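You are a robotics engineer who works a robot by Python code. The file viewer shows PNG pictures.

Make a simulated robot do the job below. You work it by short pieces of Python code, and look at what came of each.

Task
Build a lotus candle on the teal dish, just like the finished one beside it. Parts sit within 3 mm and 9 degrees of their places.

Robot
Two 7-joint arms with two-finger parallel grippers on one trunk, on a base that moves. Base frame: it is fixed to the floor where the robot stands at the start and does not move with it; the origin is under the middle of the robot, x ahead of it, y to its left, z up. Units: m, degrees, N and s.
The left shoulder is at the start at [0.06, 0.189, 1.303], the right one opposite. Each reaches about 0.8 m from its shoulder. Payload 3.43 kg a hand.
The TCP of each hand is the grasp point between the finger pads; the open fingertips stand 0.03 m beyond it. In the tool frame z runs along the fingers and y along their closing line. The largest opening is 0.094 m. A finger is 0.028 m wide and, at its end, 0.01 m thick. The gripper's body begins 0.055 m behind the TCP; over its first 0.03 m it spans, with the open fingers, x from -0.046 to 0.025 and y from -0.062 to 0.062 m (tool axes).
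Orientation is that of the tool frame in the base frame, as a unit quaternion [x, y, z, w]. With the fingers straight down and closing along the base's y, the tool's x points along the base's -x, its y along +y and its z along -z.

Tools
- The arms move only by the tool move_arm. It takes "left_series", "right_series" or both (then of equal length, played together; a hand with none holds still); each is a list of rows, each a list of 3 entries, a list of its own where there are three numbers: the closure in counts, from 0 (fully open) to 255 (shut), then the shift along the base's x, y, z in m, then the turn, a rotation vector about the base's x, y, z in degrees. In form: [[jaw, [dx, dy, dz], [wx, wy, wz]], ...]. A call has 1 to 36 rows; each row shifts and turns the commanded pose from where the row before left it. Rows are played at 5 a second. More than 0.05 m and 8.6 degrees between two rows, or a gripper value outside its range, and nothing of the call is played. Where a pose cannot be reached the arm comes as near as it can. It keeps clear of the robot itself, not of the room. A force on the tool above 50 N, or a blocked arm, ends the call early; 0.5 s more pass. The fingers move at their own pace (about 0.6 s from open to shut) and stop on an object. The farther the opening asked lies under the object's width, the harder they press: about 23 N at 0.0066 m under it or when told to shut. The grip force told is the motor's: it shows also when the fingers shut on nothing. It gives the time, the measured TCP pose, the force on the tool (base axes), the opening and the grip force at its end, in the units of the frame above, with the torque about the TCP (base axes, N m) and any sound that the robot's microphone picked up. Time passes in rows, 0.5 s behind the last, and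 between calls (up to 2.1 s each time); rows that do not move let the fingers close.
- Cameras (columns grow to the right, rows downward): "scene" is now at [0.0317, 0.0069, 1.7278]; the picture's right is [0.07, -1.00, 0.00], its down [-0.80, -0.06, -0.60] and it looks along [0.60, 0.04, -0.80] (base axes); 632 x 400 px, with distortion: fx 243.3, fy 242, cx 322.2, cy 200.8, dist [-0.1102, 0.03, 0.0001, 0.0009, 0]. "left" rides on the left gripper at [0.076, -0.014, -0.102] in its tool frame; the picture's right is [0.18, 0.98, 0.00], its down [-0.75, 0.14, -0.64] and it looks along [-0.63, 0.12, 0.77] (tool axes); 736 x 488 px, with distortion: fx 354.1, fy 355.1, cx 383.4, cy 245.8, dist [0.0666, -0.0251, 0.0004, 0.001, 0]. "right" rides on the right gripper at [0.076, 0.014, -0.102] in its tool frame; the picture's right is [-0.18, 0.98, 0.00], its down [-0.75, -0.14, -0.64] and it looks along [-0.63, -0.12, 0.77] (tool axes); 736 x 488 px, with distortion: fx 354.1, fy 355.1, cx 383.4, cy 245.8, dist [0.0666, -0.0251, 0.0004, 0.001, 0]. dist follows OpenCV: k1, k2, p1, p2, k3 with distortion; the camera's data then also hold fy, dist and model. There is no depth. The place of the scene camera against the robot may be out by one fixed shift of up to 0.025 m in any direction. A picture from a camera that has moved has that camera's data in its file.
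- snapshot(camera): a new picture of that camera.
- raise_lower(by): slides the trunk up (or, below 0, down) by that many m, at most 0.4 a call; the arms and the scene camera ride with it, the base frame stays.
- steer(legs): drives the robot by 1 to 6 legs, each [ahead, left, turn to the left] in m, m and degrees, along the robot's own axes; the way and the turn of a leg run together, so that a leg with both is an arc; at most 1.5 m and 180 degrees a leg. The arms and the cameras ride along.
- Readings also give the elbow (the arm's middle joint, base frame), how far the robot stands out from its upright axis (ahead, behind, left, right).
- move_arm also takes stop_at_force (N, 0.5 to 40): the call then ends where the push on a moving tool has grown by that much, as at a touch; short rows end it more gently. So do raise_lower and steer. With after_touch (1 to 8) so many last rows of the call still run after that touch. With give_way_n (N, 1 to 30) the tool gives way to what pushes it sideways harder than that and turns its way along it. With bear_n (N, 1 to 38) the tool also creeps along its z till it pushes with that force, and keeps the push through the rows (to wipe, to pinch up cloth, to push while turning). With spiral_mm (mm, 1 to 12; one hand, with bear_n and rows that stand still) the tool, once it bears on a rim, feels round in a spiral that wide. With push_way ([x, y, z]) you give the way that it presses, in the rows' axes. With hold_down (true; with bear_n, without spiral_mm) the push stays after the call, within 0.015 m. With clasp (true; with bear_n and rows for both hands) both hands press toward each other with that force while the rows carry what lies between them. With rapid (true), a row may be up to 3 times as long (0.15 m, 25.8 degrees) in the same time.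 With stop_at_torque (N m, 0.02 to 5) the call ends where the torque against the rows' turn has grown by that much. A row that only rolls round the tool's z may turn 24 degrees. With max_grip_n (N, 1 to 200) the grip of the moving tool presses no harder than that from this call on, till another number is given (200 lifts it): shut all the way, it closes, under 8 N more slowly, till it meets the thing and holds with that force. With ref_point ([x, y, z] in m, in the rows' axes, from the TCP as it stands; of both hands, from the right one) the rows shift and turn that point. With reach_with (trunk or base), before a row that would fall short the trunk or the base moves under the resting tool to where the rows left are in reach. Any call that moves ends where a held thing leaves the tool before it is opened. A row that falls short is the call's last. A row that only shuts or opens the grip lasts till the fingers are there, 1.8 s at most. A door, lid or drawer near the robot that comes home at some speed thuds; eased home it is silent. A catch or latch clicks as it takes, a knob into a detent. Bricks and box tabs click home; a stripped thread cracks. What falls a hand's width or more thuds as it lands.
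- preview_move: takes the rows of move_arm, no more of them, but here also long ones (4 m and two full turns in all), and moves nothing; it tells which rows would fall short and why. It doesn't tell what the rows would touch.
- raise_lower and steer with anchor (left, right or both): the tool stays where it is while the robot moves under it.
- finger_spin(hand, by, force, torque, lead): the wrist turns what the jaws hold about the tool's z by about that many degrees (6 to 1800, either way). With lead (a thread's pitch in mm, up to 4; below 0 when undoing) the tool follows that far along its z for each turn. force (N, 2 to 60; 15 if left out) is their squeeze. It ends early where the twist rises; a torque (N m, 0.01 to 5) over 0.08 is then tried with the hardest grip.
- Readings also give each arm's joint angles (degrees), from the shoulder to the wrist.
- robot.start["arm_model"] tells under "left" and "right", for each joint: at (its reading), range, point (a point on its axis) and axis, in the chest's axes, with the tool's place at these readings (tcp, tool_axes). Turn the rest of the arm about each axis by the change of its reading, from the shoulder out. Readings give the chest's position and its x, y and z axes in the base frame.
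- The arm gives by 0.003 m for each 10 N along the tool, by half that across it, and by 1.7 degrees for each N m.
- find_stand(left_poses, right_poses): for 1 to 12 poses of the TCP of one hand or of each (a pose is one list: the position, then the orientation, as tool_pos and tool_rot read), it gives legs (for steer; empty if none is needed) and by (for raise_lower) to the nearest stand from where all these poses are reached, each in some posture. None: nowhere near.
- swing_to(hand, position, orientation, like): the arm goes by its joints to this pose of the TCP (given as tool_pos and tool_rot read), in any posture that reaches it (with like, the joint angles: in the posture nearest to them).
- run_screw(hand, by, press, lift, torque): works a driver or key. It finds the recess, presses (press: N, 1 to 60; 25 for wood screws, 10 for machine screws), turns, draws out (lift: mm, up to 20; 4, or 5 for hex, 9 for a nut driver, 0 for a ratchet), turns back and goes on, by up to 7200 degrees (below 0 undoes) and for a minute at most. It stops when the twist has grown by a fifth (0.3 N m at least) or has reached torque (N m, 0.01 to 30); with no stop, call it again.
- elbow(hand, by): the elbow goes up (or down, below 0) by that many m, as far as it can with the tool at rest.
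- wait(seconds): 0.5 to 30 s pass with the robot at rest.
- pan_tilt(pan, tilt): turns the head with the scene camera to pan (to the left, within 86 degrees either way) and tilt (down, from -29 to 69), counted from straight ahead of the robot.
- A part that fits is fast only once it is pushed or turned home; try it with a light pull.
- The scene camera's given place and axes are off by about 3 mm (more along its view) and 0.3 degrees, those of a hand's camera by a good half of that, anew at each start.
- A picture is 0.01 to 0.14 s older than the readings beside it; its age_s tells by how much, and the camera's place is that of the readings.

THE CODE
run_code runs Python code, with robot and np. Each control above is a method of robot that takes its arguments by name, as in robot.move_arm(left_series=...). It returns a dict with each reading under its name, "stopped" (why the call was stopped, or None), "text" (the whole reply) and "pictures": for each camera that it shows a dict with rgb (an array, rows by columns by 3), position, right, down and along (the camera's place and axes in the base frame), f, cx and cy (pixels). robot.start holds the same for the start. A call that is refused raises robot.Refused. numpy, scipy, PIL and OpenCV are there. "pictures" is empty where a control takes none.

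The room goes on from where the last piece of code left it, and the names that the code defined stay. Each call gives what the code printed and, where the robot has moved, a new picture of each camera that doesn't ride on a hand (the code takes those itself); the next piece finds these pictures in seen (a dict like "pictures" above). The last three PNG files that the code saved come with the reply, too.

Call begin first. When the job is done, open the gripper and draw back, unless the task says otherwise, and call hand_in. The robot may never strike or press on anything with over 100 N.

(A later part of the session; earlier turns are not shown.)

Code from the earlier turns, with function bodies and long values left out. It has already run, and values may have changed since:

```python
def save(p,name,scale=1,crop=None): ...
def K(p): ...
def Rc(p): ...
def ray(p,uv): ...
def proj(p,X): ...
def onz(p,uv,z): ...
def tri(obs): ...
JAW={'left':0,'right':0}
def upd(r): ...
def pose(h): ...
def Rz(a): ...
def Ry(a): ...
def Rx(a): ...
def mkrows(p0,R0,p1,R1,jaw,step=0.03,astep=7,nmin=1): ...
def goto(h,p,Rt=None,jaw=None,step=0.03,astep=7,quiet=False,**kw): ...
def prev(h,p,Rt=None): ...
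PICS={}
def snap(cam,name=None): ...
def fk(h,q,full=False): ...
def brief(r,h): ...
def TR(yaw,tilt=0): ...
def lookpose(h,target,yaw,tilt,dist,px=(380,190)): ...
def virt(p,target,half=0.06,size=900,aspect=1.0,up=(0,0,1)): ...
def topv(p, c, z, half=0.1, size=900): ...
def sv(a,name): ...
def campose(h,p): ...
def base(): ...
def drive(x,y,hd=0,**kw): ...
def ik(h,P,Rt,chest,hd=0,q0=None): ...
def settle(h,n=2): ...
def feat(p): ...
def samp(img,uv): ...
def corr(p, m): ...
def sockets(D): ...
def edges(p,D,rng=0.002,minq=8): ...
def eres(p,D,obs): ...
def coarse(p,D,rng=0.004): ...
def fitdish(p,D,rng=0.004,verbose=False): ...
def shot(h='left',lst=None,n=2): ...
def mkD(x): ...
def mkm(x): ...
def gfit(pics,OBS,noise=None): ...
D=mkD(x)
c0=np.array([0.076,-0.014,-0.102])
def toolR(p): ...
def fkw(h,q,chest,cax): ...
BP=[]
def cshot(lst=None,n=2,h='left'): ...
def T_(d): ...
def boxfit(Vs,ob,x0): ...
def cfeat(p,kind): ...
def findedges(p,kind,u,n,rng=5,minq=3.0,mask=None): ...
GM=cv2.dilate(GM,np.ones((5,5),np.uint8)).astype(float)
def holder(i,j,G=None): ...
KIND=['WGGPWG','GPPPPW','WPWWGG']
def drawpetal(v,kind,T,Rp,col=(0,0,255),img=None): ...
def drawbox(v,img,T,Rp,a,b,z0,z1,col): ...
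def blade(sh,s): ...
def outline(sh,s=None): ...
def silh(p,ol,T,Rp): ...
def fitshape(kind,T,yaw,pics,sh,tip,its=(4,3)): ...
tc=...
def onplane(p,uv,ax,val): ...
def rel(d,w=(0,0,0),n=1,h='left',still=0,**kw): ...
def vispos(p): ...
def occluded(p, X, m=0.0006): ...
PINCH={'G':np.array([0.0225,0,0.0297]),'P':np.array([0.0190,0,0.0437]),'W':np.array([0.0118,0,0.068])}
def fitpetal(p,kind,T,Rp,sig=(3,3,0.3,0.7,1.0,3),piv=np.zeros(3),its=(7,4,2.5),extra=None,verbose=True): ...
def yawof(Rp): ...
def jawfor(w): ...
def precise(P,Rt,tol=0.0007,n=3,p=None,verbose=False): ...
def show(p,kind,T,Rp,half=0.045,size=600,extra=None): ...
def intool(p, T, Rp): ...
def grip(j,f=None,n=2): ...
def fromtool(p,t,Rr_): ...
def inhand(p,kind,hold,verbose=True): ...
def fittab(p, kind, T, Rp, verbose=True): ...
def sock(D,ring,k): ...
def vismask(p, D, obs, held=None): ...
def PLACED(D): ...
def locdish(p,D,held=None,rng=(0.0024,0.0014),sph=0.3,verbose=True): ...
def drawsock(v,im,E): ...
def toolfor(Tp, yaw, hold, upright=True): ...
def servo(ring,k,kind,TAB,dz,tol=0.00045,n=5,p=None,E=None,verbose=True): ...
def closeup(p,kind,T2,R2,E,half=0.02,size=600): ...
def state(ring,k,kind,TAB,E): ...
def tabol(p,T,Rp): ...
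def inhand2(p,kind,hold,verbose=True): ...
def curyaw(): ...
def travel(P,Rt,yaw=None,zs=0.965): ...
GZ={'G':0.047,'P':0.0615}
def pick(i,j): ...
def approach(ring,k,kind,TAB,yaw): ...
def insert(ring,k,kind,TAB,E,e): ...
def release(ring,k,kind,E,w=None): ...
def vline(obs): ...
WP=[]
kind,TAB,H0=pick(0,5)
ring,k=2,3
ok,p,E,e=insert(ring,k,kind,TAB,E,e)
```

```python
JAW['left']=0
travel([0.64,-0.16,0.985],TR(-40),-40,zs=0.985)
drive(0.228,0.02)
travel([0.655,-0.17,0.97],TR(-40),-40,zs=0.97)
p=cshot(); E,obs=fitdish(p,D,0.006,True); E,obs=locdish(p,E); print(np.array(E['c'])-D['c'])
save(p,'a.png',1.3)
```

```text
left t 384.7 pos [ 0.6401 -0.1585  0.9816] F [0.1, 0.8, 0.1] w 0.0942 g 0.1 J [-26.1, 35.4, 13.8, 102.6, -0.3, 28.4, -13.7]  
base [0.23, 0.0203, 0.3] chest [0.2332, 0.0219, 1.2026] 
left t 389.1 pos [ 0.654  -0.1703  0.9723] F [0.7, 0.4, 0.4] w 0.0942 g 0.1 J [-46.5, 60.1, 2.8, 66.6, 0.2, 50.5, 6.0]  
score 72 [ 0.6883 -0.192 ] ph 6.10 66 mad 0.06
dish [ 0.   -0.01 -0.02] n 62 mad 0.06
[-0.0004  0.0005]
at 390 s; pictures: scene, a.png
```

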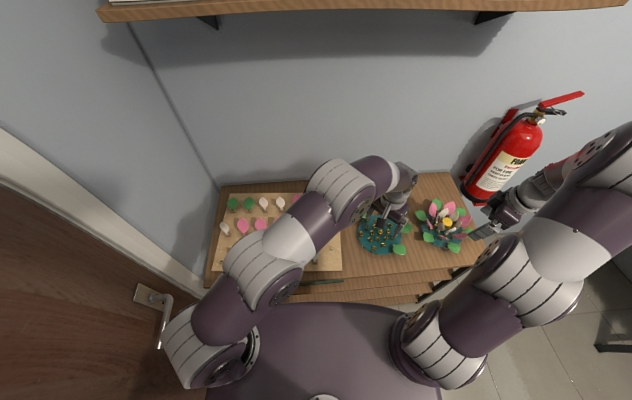

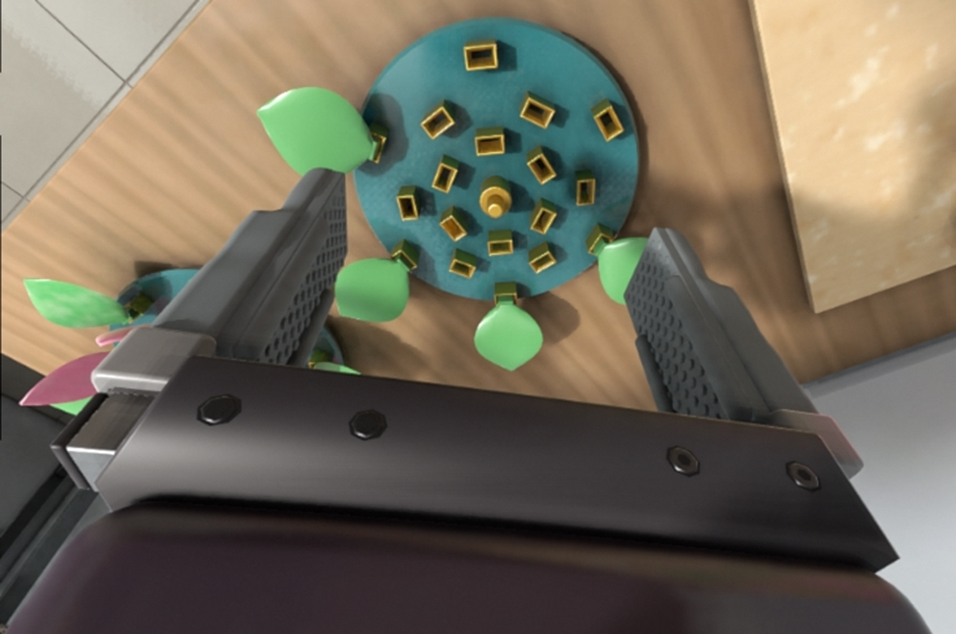

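```python
kind,TAB,H0=pick(2,4)
ring,k=2,2
travel([0.68,0.1,0.965],TR(-60),-60)
p,E,e=approach(ring,k,kind,TAB,-204)
ok,p,E,e=insert(ring,k,kind,TAB,E,e); print(ok)
if ok: release(ring,k,kind,E)
```

```text
left t 394.3 pos [0.8091 0.3174 0.9639] F [0.2, 0.5, 0.4] w 0.0535 g 0.1 J [11.3, 60.5, 5.0, 63.9, 0.0, 50.3, -10.5]  
fit G [-0.55  0.45  0.3   0.23 -1.21 -1.08] n 52 mad 0.48
  pinch off [  0.61   0.08 -19.01] ez -0.4 [ 0.1 -1.  -0.2]
left t 403.4 pos [0.8073 0.3177 0.8588] F [0.8, 0.3, 0.2] w 0.0444 g 22.6 J [11.4, 74.4, 6.6, 55.2, -0.3, 44.1, -10.8]  
fit G [ 0.35  0.46  0.18 -0.05 -1.06 -0.7 ] n 44 mad 0.45
inhand2 d [ 0.19 -0.17  0.02  0.4  -0.52  0.83] n 7 10 44 -> [-20.15   0.18 -47.55] [ 0.15 -1.99  0.62]
w 0.0444
left t 410.3 pos [0.6816 0.0999 0.9656] F [0.3, 0.2, 0.5] w 0.0444 g 23.0 J [-16.0, 36.2, 19.4, 95.7, 0.4, 28.3, -44.6]  
left t 414.7 pos [ 0.6027 -0.1539  0.9635] F [0.9, 0.3, 0.2] w 0.0444 g 22.4 J [-50.0, 47.1, 14.4, 79.1, -1.3, 37.6, -153.8]  
  servo err [ 1.13  0.56 -9.45] [-0.43  0.19  0.17] n 13 dish [0.04 0.43] -0.08
  servo err [-0.77 -1.69 -1.72] [-0.46  0.18  0.23] n 15 dish [-0.08  0.  ] -0.06
  servo err [-0.58 -0.25  1.4 ] [-0.46  0.11  0.24] n 15 dish [-0.57  0.9 ] 0.07
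  servo err [-0.6  -0.26 -7.1 ] [-0.46  0.11  0.27] n 15 dish [-0.57  0.93] 0.11
  servo err [-0.5   0.89  0.82] [-0.45  0.16  0.41] n 14 dish [-0.31 -0.14] 0.19
  servo err [0.49 0.78 0.54] [-0.38  0.12  0.38] n 14 dish [-0.15  0.19] 0.09
  servo err [-0.26 -0.14 -0.18] [-0.48  0.28  0.36] n 15 dish [0.57 1.23] 0.01
  depth 4.7 lat [-0.27 -0.06] F(sock) [-0.9  2.1 -0.4] n 14 dish [ 0.15 -0.05] w 0.0444
  depth 13.0 lat [-0.51 -0.14] F(sock) [ 0.1 -0.1  0.9] n 12 dish [-0.35  0.04] w 0.0444
True
dish [0.92 0.55 0.05] n 13 mad 0.24
fit G [ 0.16 -0.09 -0.34 -0.25  0.77 -0.08] n 52 mad 0.18
at 432 s; pictures: scene, appr.png, ins.png, rel.png
```

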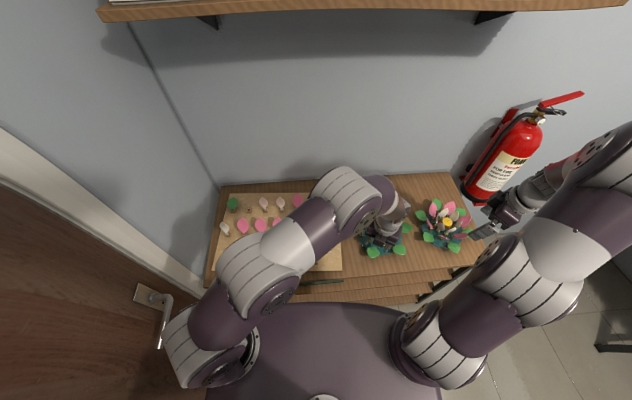

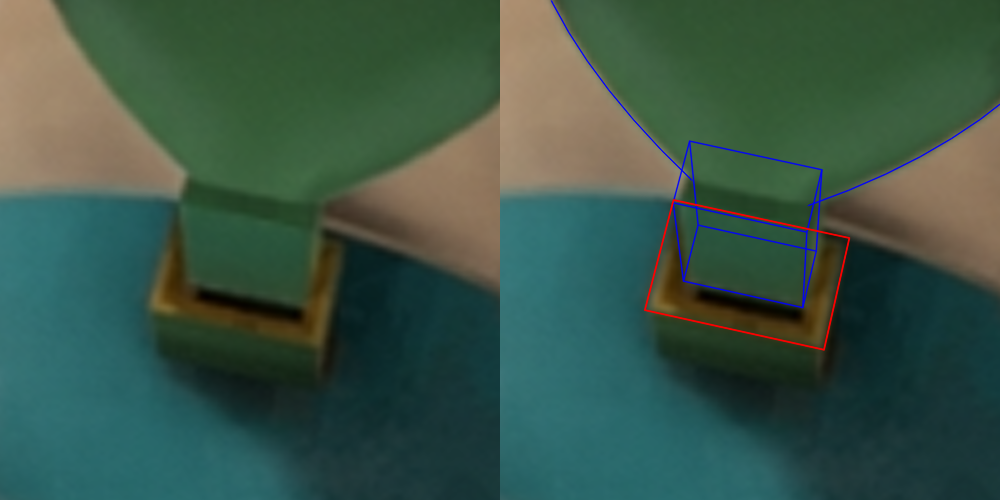

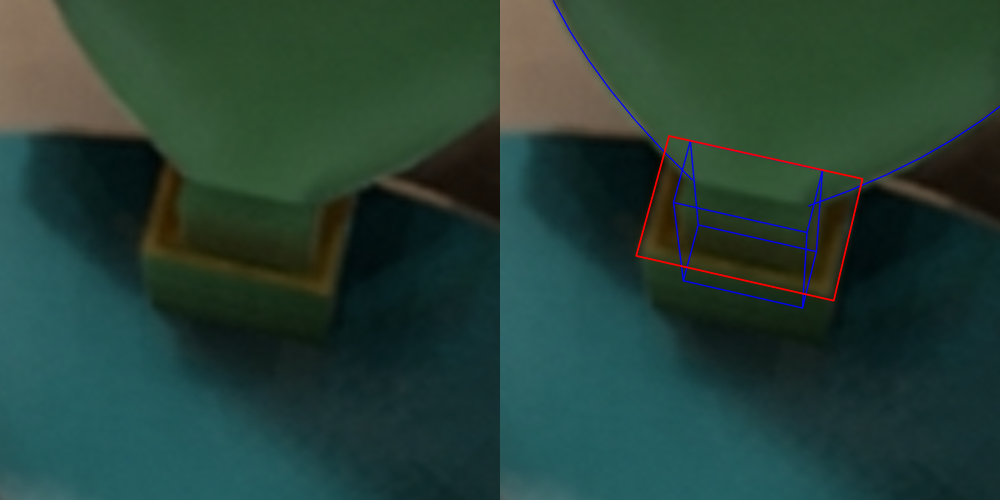

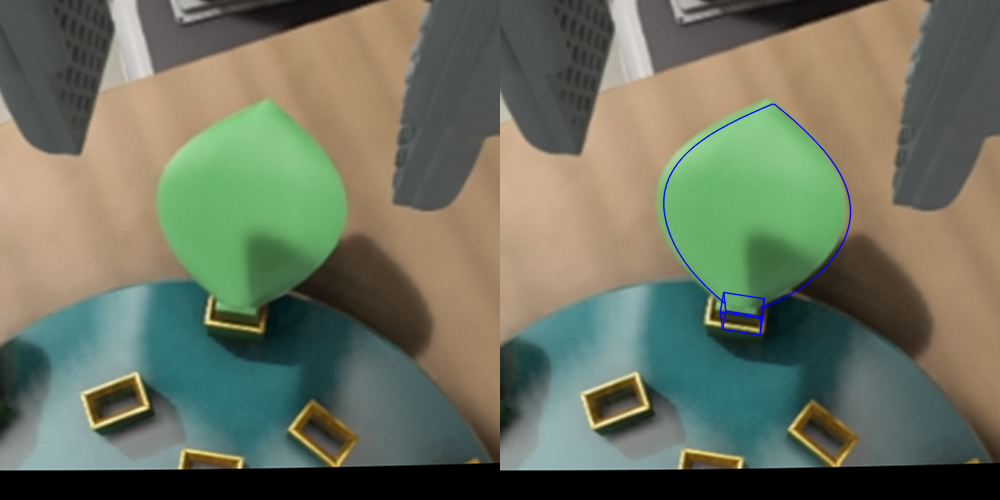

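```python
travel([0.70,0.15,0.965],TR(-30),-30)
prev('left',holder(2,5)+[0.0225,0,0.153],TR(1.2))
kind,TAB,H0=pick(2,5)
ring,k=2,1
travel([0.70,0.15,0.965],TR(40),40)
p,E,e=approach(ring,k,kind,TAB,96)
ok,p,E,e=insert(ring,k,kind,TAB,E,e); print(ok)
if ok: release(ring,k,kind,E)
```

```text
left t 438.1 pos [0.7017 0.1484 0.9668] F [-0.4, 0.3, -0.3] w 0.0542 g 0.1 J [-8.9, 36.5, 21.5, 91.2, -0.3, 30.8, -20.9]  
every row is in reach
left t 441.1 pos [0.8082 0.3846 0.9633] F [-0.2, 0.4, -0.1] w 0.0531 g 0.1 J [18.4, 63.4, 6.4, 55.0, 0.0, 55.0, -17.4]  
fit G [ 0.85  1.23  0.36  0.34 -1.65 -0.85] n 52 mad 0.55
  pinch off [ -0.13  -1.69 -18.91] ez -0.4 [ 0.  -1.1 -0.3]
  pinch off [ -0.86   1.13 -18.82] ez -0.3 [ 0.2 -1.2 -0.3]
  pinch off [ -0.75  -0.11 -17.7 ] ez 1.1 [ 0.2 -0.8 -0.2]
left t 453.2 pos [0.8079 0.3845 0.858 ] F [0.5, -0.7, 2.4] w 0.0447 g 21.7 J [18.3, 78.5, 6.6, 45.3, -0.2, 49.7, -17.7]  
fit G [ 0.44  1.69  0.16 -0.02 -1.18 -0.36] n 43 mad 0.35
inhand2 d [ 0.2  -0.12  0.03  0.14  0.63  1.14] n 7 10 44 -> [-22.9   -0.15 -46.17] [ 0.  -0.9  1.3]
w 0.0447
left t 459.7 pos [0.6995 0.1459 0.9648] F [0.0, 0.4, -0.2] w 0.0447 g 21.6 J [-9.3, 35.3, 22.7, 91.7, -0.3, 30.0, 49.2]  
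left t 462.6 pos [ 0.678 -0.095  0.965] F [0.6, -0.7, -0.2] w 0.0447 g 21.8 J [-38.2, 49.4, 15.0, 72.2, 1.1, 42.5, 131.8]  
  servo err [ 2.1  -2.9  -9.05] [ 0.08 -0.04  0.03] n 11 dish [-0.12 -0.63] 0.04
  servo err [-0.17  0.92  0.54] [-0.    0.26 -0.11] n 13 dish [ 0.59 -0.13] -0.11
  servo err [-0.16  0.91 -7.96] [-0.    0.26 -0.13] n 13 dish [ 0.57 -0.14] -0.13
  servo err [-0.02  0.84  0.12] [-0.06  0.35 -0.16] n 12 dish [0.44 0.44] -0.14
  servo err [-0.1  -0.05 -0.88] [-0.06  0.33 -0.15] n 13 dish [0.11 0.19] -0.21
  depth 4.6 lat [-0.05  0.14] F(sock) [ 0.4  2.7 -0.4] n 13 dish [0.08 0.53] w 0.0447
  depth 13.1 lat [-0.61 -0.08] F(sock) [-0.9  0.4 -1. ] n 13 dish [0.79 0.09] w 0.0447
True
dish [-0.13  0.05  0.01] n 13 mad 0.16
fit G [-0.15 -0.12 -0.12 -0.11  0.16 -0.45] n 50 mad 0.28
at 478 s; pictures: scene, appr.png, ins.png, rel.png
```

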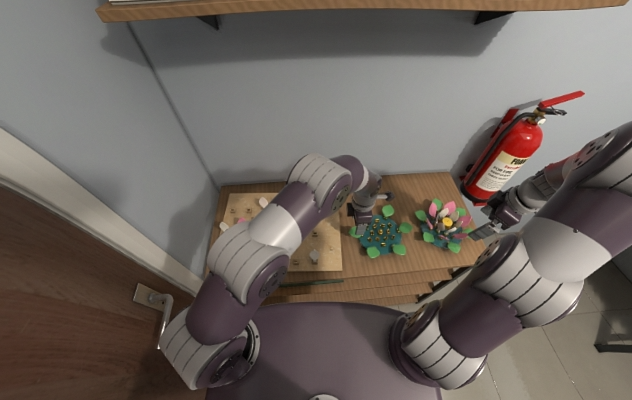

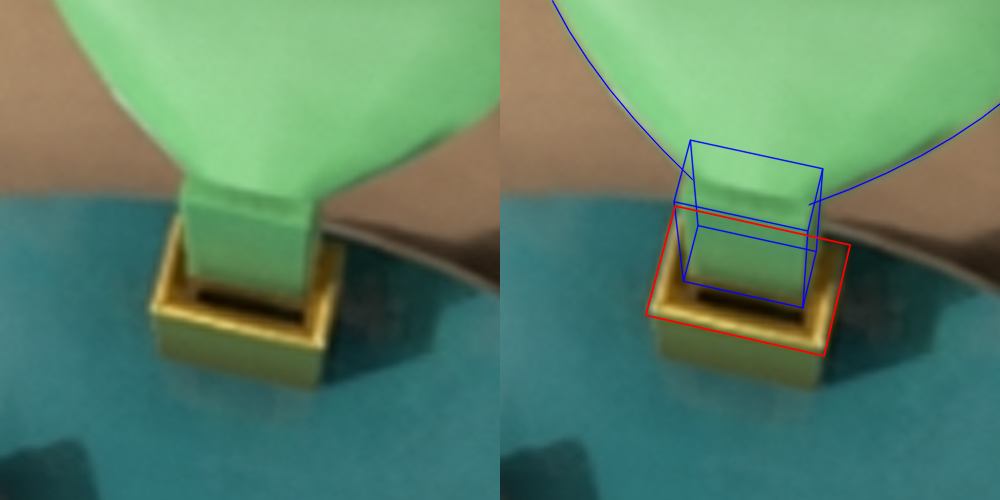

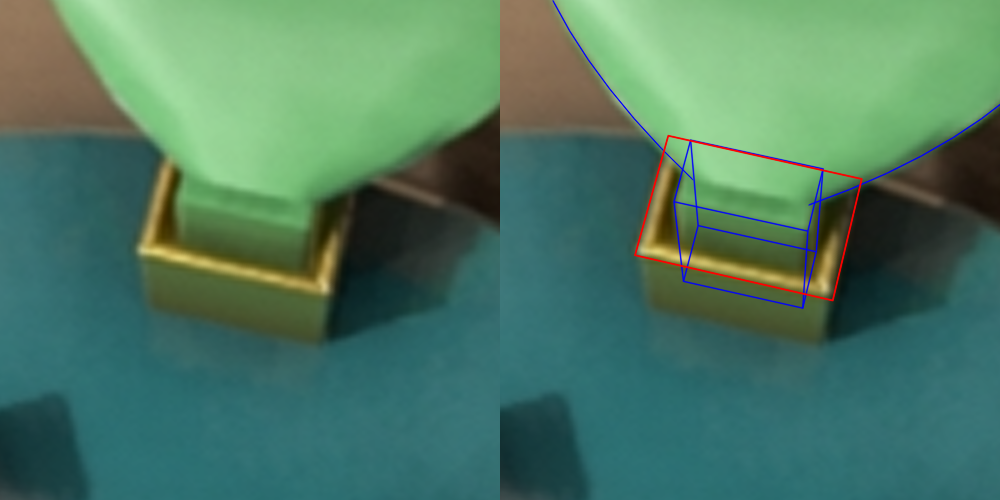

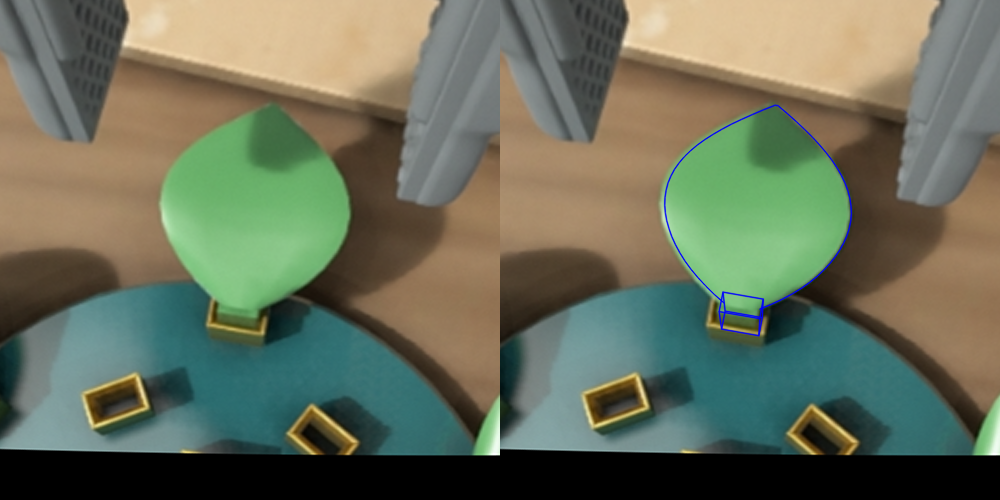

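```python
travel([0.64,0.15,0.975],TR(0),0,zs=0.975)
drive(0.238,-0.14)
GZ['P']=0.0625
kind,TAB,H0=pick(1,1)
ring,k=1,0
p,E,e=approach(ring,k,kind,TAB,6)
```

```text
left t 482.1 pos [0.6401 0.1488 0.9725] F [0.0, 0.1, -0.2] w 0.0544 g 0.1 J [-10.3, 24.5, 29.5, 102.3, 0.8, 24.0, 9.2]  
base [0.2358, -0.1363, -0.2] chest [0.2406, -0.141, 1.2017] 
left t 486.1 pos [0.7005 0.1183 0.9646] F [0.2, -0.4, -0.1] w 0.052 g 0.1 J [10.2, 33.3, 25.8, 91.0, 0.6, 30.1, -9.3]  
fit P [ 0.24 -0.09  0.15  0.26 -0.63  0.79] n 52 mad 0.42
  pinch off [  1.95  -1.43 -21.56] ez -0.5 [-0.2 -0.3 -1.5]
  pinch off [  0.87   0.05 -20.47] ez 0.7 [-0.4 -0.4 -2.1]
left t 496.3 pos [0.6999 0.118  0.8738] F [1.0, -1.0, 2.8] w 0.0424 g 22.1 J [10.1, 45.9, 29.3, 83.9, 0.1, 21.0, -8.2]  
fit P [-0.86  1.12 -0.54 -0.83 -0.44 -1.74] n 39 mad 0.55
inhand2 d [ 0.01 -0.11 -0.07 -0.53  1.04  1.05] n 7 10 40 -> [-19.18  -0.   -62.45] [-1.36  0.4  -1.25]
w 0.0424
left t 503.8 pos [ 0.7574 -0.1873  0.966 ] F [0.3, 0.3, 0.6] w 0.0424 g 22.0 J [-27.5, 53.6, 14.3, 63.3, -1.6, 48.9, 36.1]  
  servo err [ 0.96  0.36 -8.25] [ 0.08 -0.1  -0.01] n 21 dish [ 0.83 -0.  ] -0.09
  servo err [-0.32  0.26 -0.17] [ 0.03 -0.08 -0.02] n 21 dish [0.39 0.04] -0.11
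  servo err [-0.32  0.27 -8.67] [ 0.03 -0.08 -0.02] n 21 dish [0.39 0.04] -0.11
  servo err [ 0.89  0.11 -0.41] [ 0.11 -0.19 -0.06] n 21 dish [ 0.19 -0.32] -0.11
  servo err [-0.18  0.03  0.84] [-0.07 -0.07 -0.06] n 23 dish [0.5  1.03] -0.1
at 510 s; pictures: scene, pick.png, appr.png
```

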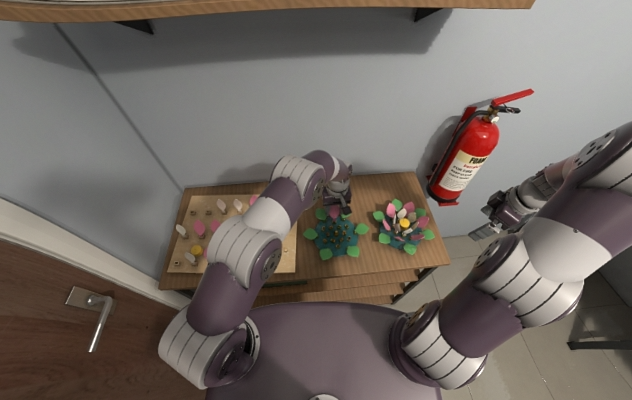

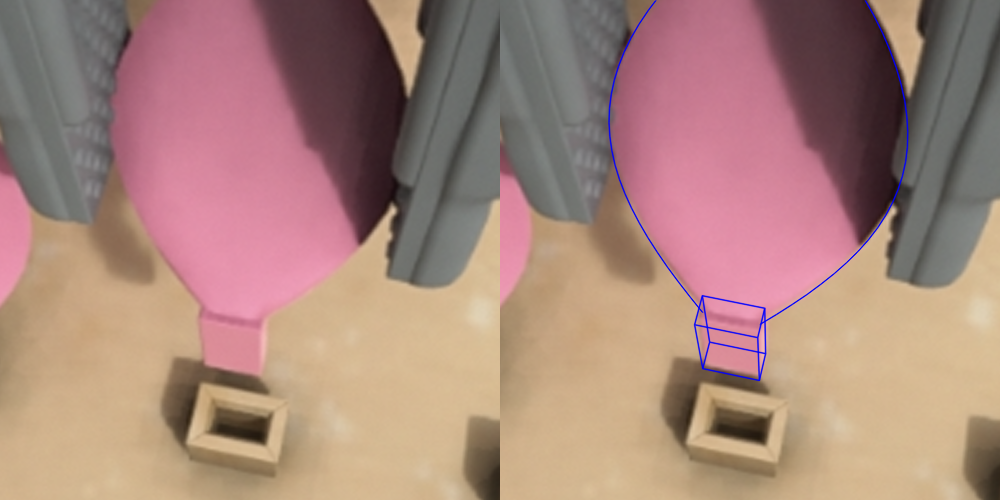

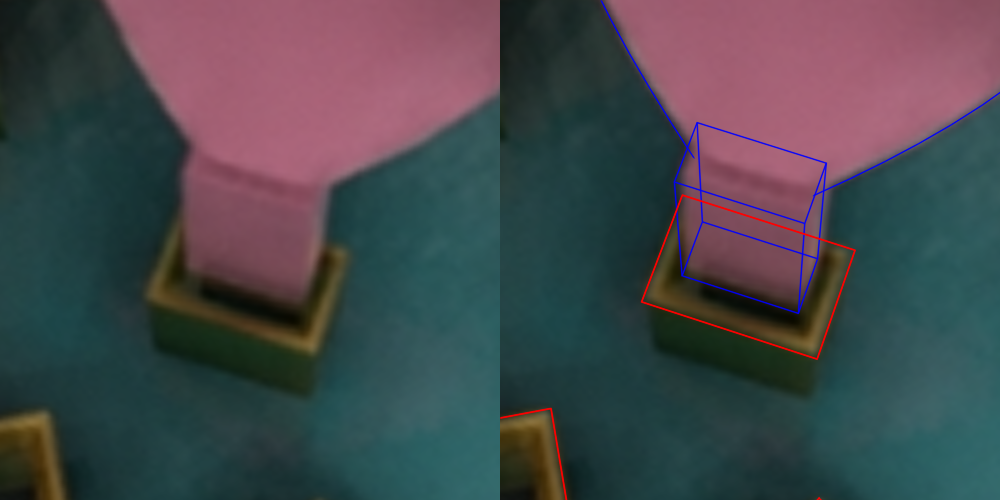

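```python
TAB=(TAB[0],Rz(2.0)*TAB[1])
p,E,e=servo(ring,k,kind,TAB,0.0025,E=E,tol=0.00045,n=5)
sv(closeup(p,kind,*fromtool(p,*TAB),E,size=500),'appr.png')
ok,p,E,e=insert(ring,k,kind,TAB,E,e); print(ok)
if ok: release(ring,k,kind,E)
```

```text
servo err [-0.2   0.03  0.84] [-0.06 -0.02 -2.06] n 23 dish [0.49 1.03] -0.1
  servo err [-0.63 -0.58 -0.18] [-0.07 -0.25 -0.44] n 20 dish [0.23 0.19] -0.15
  servo err [-0.64  0.34 -0.24] [-0.16 -0.12 -0.46] n 21 dish [ 1.02 -0.06] -0.08
  servo err [-0.65  0.36 -0.24] [-0.17 -0.12 -0.45] n 21 dish [ 1.01 -0.07] -0.07
  servo err [0.21 0.22 1.23] [-0.04 -0.24 -0.35] n 23 dish [-0.26 -0.16] -0.12
  servo err [0.24 0.16 0.19] [ 0.12 -0.21 -0.33] n 23 dish [ 0.44 -0.61] -0.01
  depth 5.3 lat [ 0.26 -0.41] F(sock) [-0.5 -2.   2.3] n 22 dish [ 0.91 -0.36] w 0.0424
  depth 12.2 lat [-0.22 -0.4 ] F(sock) [ 0.5 -1.   2.2] n 20 dish [1.53 0.27] w 0.0424
True
dish [-0.43 -0.88 -0.05] n 21 mad 0.16
fit P [ 0.14  0.15  0.26  0.92 -0.8  -0.19] n 52 mad 0.31
at 524 s; pictures: scene, appr.png, ins.png, rel.png
```

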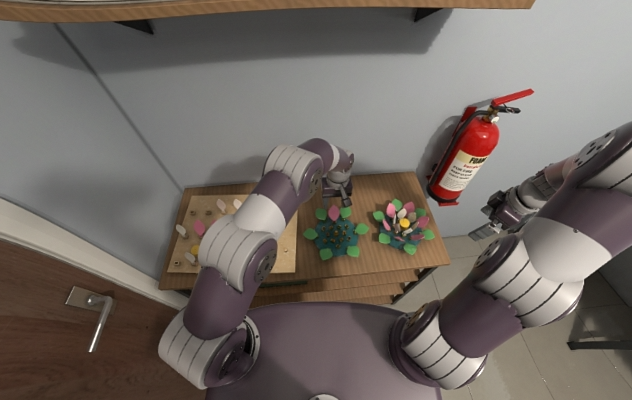

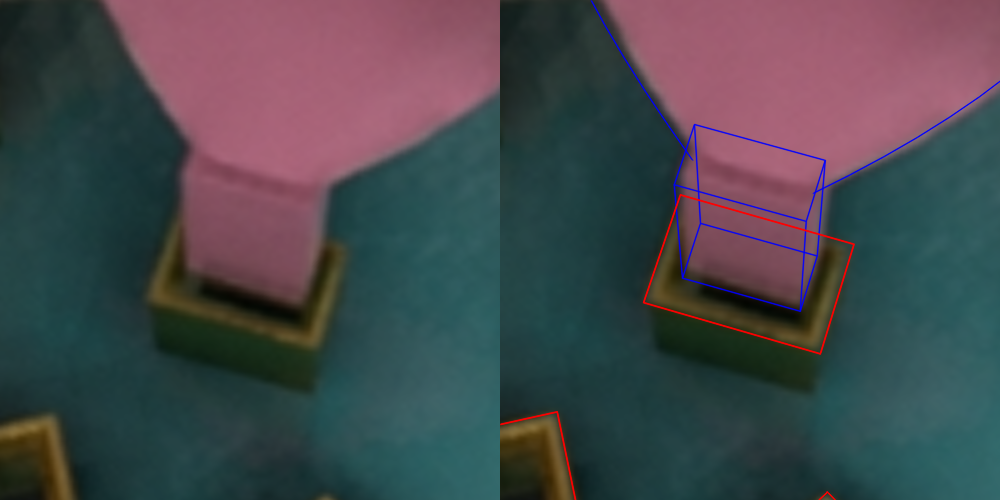

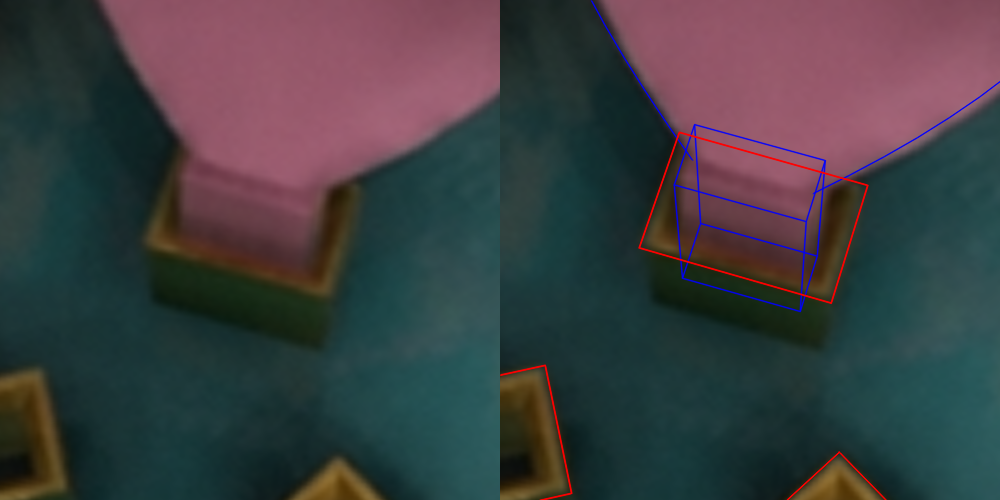

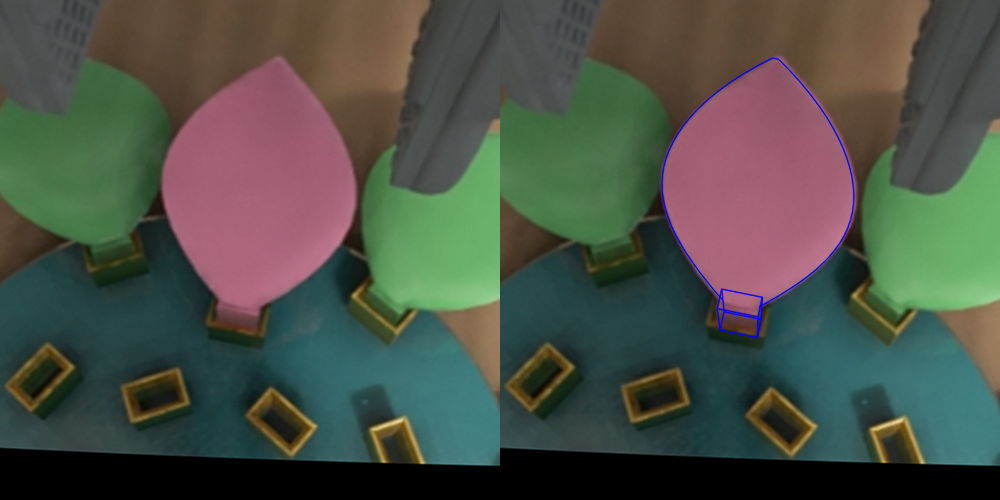

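```python
fitpetal.__defaults__=((3,3,0.3,0.4,0.5,0.5),)+fitpetal.__defaults__[1:]
def do(i,j,ring,k,yaw):
    global kind,TAB,H0,p,E,e
    kind,TAB,H0=pick(i,j)
    p,E,e=approach(ring,k,kind,TAB,yaw)
    ok,p,E,e=insert(ring,k,kind,TAB,E,e); print('seated',ok)
    if ok: release(ring,k,kind,E)
    return ok
ring,k=1,5
do(1,2,ring,k,-54)
```

```text
left t 528.4 pos [0.6963 0.1834 0.96  ] F [0.2, 0.0, 1.0] w 0.0529 g 0.1 J [19.1, 34.7, 26.9, 86.7, 0.1, 31.7, -17.6]  
fit P [-0.21  0.16  0.17  0.14 -0.16  0.05] n 52 mad 0.47
  pinch off [  1.68   0.04 -21.86] ez -1.0 [-0.  -0.4 -0.2]
  pinch off [  0.67  -0.34 -20.12] ez 0.9 [-0.1 -0.3 -0.2]
left t 539.1 pos [0.6985 0.1839 0.8729] F [1.0, 0.0, 1.7] w 0.0426 g 21.5 J [18.9, 47.3, 29.6, 79.3, -0.3, 23.7, -17.0]  
fit P [-0.14  0.55 -0.38 -0.1   0.02 -0.1 ] n 39 mad 0.38
inhand2 d [ 0.01 -0.06 -0.06 -0.3   0.52  0.76] n 7 10 40 -> [-18.65  -0.05 -61.8 ] [-0.58  0.49  0.47]
w 0.0426
left t 546.4 pos [ 0.7312 -0.2499  0.9665] F [1.2, 0.6, 0.4] w 0.0426 g 22.2 J [-34.5, 54.3, 14.9, 60.4, -0.4, 49.5, -19.0]  
  servo err [ 0.27 -1.02 -7.51] [0.18 0.07 0.14] n 19 dish [ 0.34 -0.36] -0.04
  servo err [ 0.37 -0.35  0.21] [0.15 0.07 0.14] n 19 dish [0.23 0.06] -0.06
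  servo err [ 0.37 -0.35 -8.29] [0.15 0.07 0.14] n 19 dish [0.23 0.06] -0.06
  servo err [ 0.3  -0.35 -0.05] [0.23 0.21 0.18] n 21 dish [0.5 0.6] 0.01
  servo err [ 0.33 -0.4  -0.09] [0.23 0.2  0.17] n 22 dish [0.53 0.56] -0.0
  servo err [-0.24  0.11  0.07] [0.23 0.2  0.17] n 20 dish [0.43 0.7 ] -0.0
  depth 4.6 lat [-0.19 -0.3 ] F(sock) [-0.5 -0.2 -0.5] n 20 dish [ 0.87 -0.02] w 0.0426
  depth 12.7 lat [-0.96 -0.03] F(sock) [0.9 0.4 0.8] n 22 dish [-0.31 -0.39] w 0.0426
seated True
dish [ 0.01  0.15 -0.  ] n 23 mad 0.15
fit P [ 0.04  0.11 -1.4  -0.02  1.2  -0.56] n 51 mad 0.24
at 563 s; pictures: scene, appr.png, ins.png, rel.png
```

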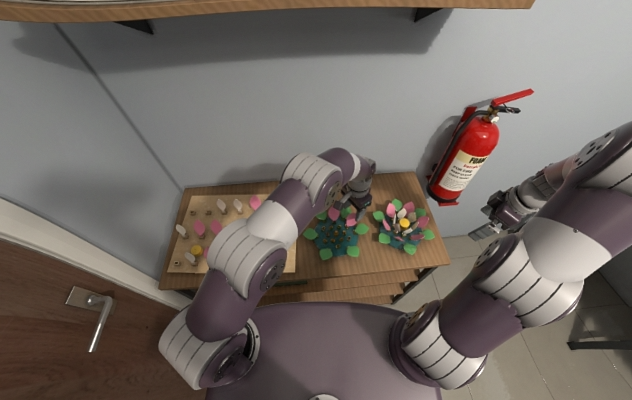

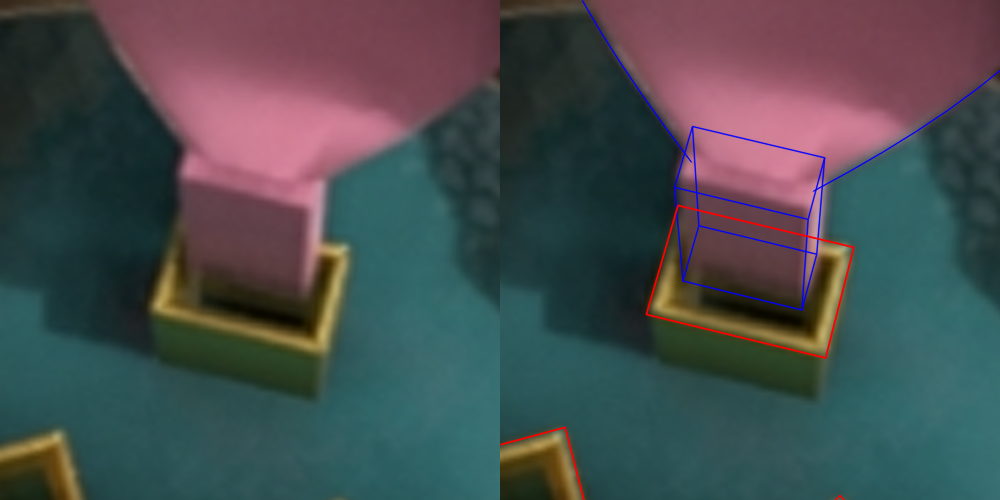

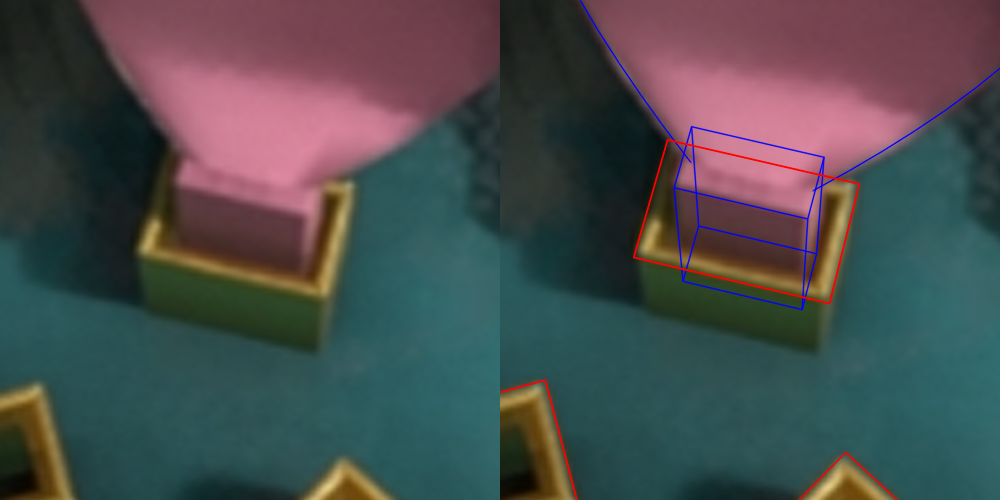

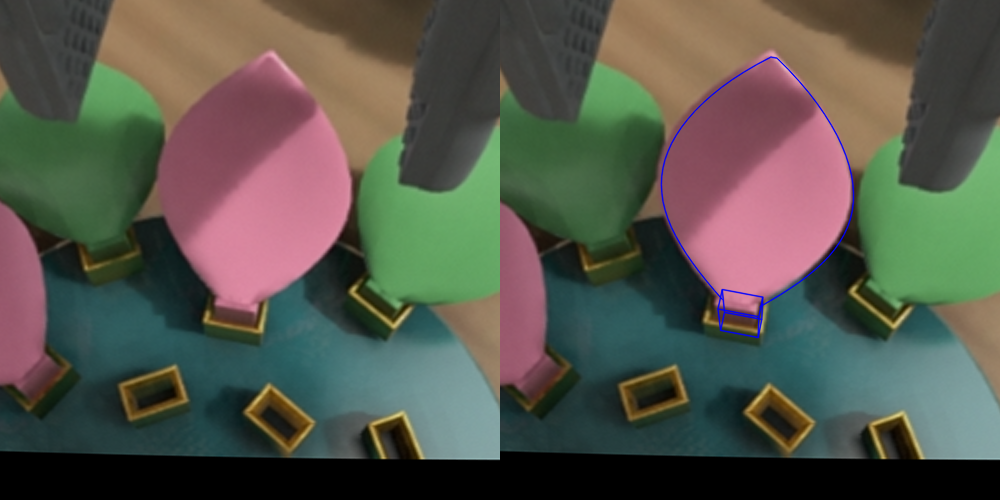

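```python
def do(i,j,ring,k,yaw):
    global kind,TAB,H0,p,E,e
    kind,TAB,H0=pick(i,j); TAB=(TAB[0]+[0.00025,0,0],TAB[1])
    p,E,e=approach(ring,k,kind,TAB,yaw)
    ok,p,E,e=insert(ring,k,kind,TAB,E,e); print('seated',ok)
    if ok: release(ring,k,kind,E)
    return ok
ring,k=1,4
do(1,3,ring,k,-114)
```

```text
left t 568.1 pos [0.697  0.2483 0.9636] F [-0.8, 1.1, 0.1] w 0.0523 g 0.1 J [26.9, 37.7, 26.0, 80.2, -0.4, 35.7, -25.3]  
fit P [-0.08  0.94  0.11  0.14 -0.22  0.04] n 52 mad 0.39
  pinch off [ -0.18   1.26 -20.79] ez 0.2 [ 0.1 -0.1 -0.3]
  pinch off [  0.1    0.33 -21.26] ez -0.5 [ 0.1 -0.2 -0.2]
left t 577.7 pos [0.6986 0.2502 0.8755] F [0.5, 0.6, 2.6] w 0.0423 g 21.9 J [27.0, 50.5, 28.1, 72.8, -0.1, 28.7, -25.1]  
fit P [ 0.68 -0.12 -0.36 -0.03 -0.01 -0.12] n 39 mad 0.29
inhand2 d [ 0.02 -0.04 -0.07 -0.1  -0.6   0.3 ] n 7 10 40 -> [-18.13   0.46 -63.66] [-0.19 -0.75  0.02]
w 0.0423
left t 585.6 pos [ 0.6607 -0.2556  0.9643] F [0.7, -0.4, 1.0] w 0.0423 g 22.2 J [-40.3, 43.6, 22.2, 73.3, -1.0, 41.0, -72.7]  
  servo err [-0.57  0.01 -8.54] [-0.02 -0.11 -0.03] n 21 dish [0.87 0.05] -0.07
  servo err [ 0.44  0.58 -2.36] [-0.04 -0.11  0.02] n 22 dish [ 0.49 -0.45] 0.07
  servo err [ 0.53 -0.42 -0.34] [-0.09 -0.22  0.09] n 23 dish [-0.49 -0.07] 0.07
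  servo err [ 0.53 -0.42 -8.84] [-0.09 -0.22  0.09] n 23 dish [-0.49 -0.07] 0.07
  servo err [-0.15  1.39 -0.27] [-0.   -0.14  0.08] n 20 dish [0.01 0.01] 0.05
  servo err [-0.02  0.26 -0.41] [ 0.02 -0.13  0.05] n 22 dish [-0.27 -0.6 ] 0.1
  depth 6.4 lat [-0.    0.07] F(sock) [-0.1  0.5  0.2] n 21 dish [0.15 0.03] w 0.0423
  depth 12.2 lat [0.2  0.16] F(sock) [1.  1.4 0.6] n 20 dish [0.38 0.39] w 0.0423
seated True
dish [-0.03 -1.14  0.01] n 22 mad 0.16
fit P [ 0.24  0.05 -1.25 -0.17  2.28  0.57] n 52 mad 0.38
at 602 s; pictures: scene, appr.png, ins.png, rel.png
```

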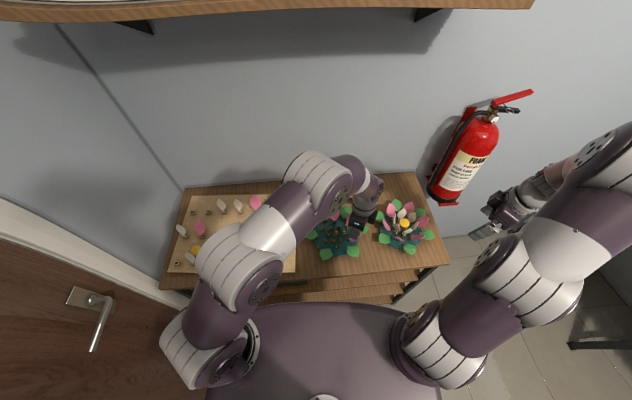

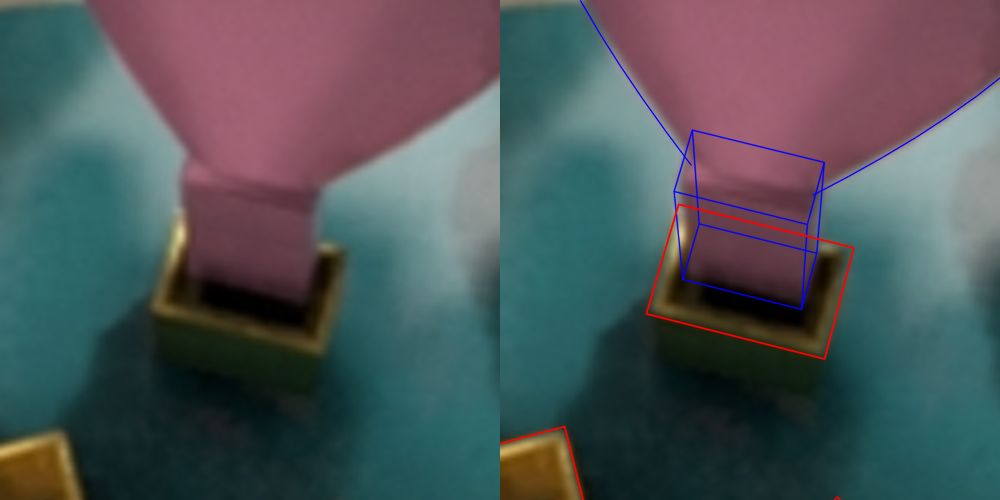

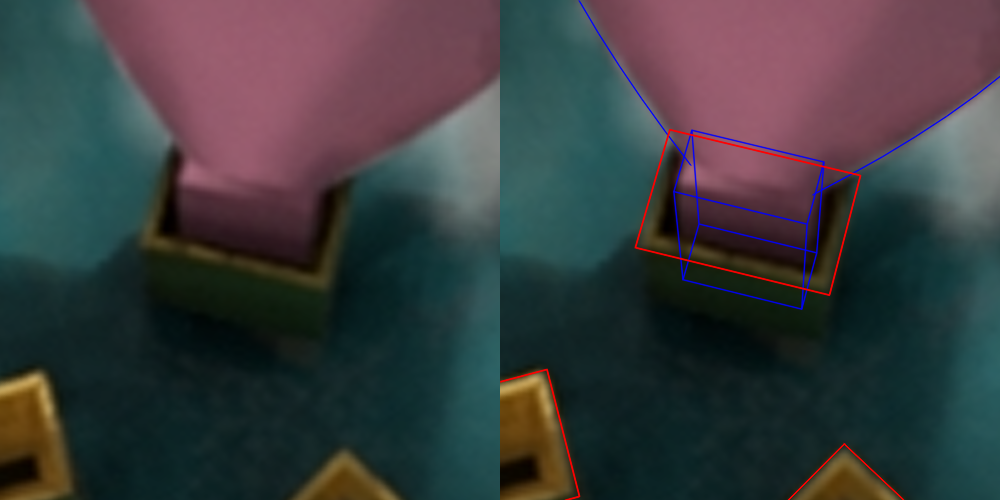

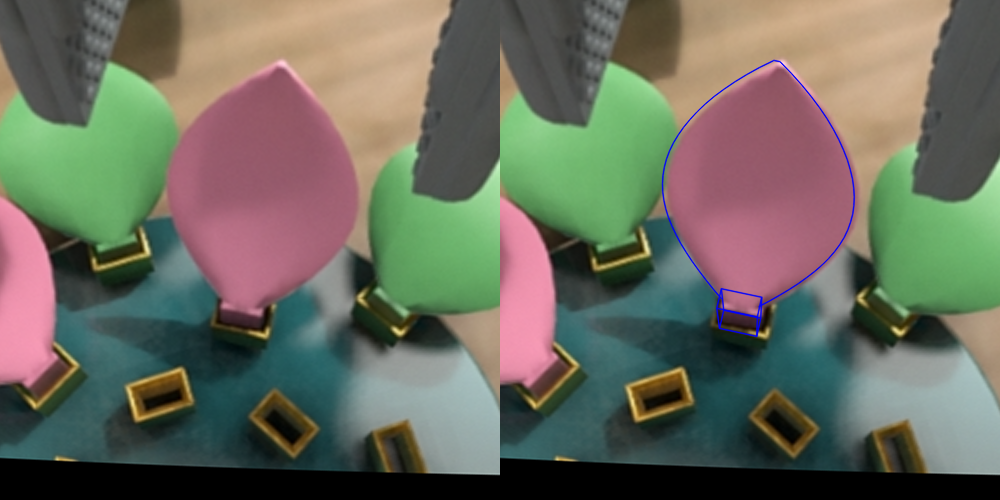

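```python
ring,k=1,3
do(1,4,ring,k,-174)
```

```text
left t 608.4 pos [0.6942 0.3175 0.967 ] F [0.3, -0.8, -0.7] w 0.0523 g 0.0 J [34.5, 44.5, 21.8, 72.4, 0.0, 41.0, -32.8]  
fit P [ 0.2   1.35  0.1   0.12 -0.18  0.04] n 52 mad 0.36
  pinch off [ -0.27  -0.42 -22.86] ez -1.9 [-0.  -0.   0.1]
  pinch off [ -0.17  -1.47 -20.86] ez 0.2 [-0.1 -0.   0.1]
  pinch off [ -0.22   0.42 -20.72] ez 0.5 [-0.2  0.   0.1]
left t 619.2 pos [0.6969 0.3163 0.8751] F [0.7, -0.7, -1.1] w 0.0422 g 21.8 J [34.2, 57.2, 23.5, 65.1, 0.1, 33.9, -33.0]  
fit P [-0.08  1.01 -0.21 -0.07 -0.   -0.04] n 40 mad 0.30
inhand2 d [ 0.03 -0.02 -0.05 -0.19  0.73  0.19] n 7 10 40 -> [-19.13   0.28 -63.32] [-0.27  0.87  0.25]
w 0.0422
left t 629.0 pos [ 0.6212 -0.1996  0.9677] F [-0.3, 0.9, -0.5] w 0.0422 g 22.1 J [-37.0, 31.1, 30.3, 87.9, 1.7, 31.0, -138.1]  
  servo err [ 0.56  0.74 -9.88] [-0.17 -0.24  0.32] n 18 dish [-0.29  0.16] 0.07
  servo err [ 0.35 -0.77  0.1 ] [-0.17 -0.26  0.24] n 20 dish [-0.11 -0.  ] 0.07
  servo err [ 0.34 -0.77 -8.4 ] [-0.17 -0.26  0.24] n 20 dish [-0.11 -0.  ] 0.07
  servo err [ 0.31 -1.46 -0.89] [-0.15 -0.11  0.26] n 19 dish [0.34 0.66] 0.03
  servo err [-0.07 -0.28 -0.5 ] [-0.17 -0.25  0.27] n 21 dish [0.49 0.56] 0.09
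  depth 5.3 lat [-0.58  0.15] F(sock) [-0.1  0.2 -0.3] n 20 dish [0.23 0.74] w 0.0422
  depth 12.6 lat [-0.48  0.06] F(sock) [-1.2  0.5  0.1] n 18 dish [-0.12 -0.23] w 0.0422
seated True
dish [ 0.1  -0.11  0.02] n 21 mad 0.15
fit P [ 0.24 -0.02 -0.84  0.57  1.63  0.23] n 52 mad 0.46
at 644 s; pictures: scene, appr.png, ins.png, rel.png
```

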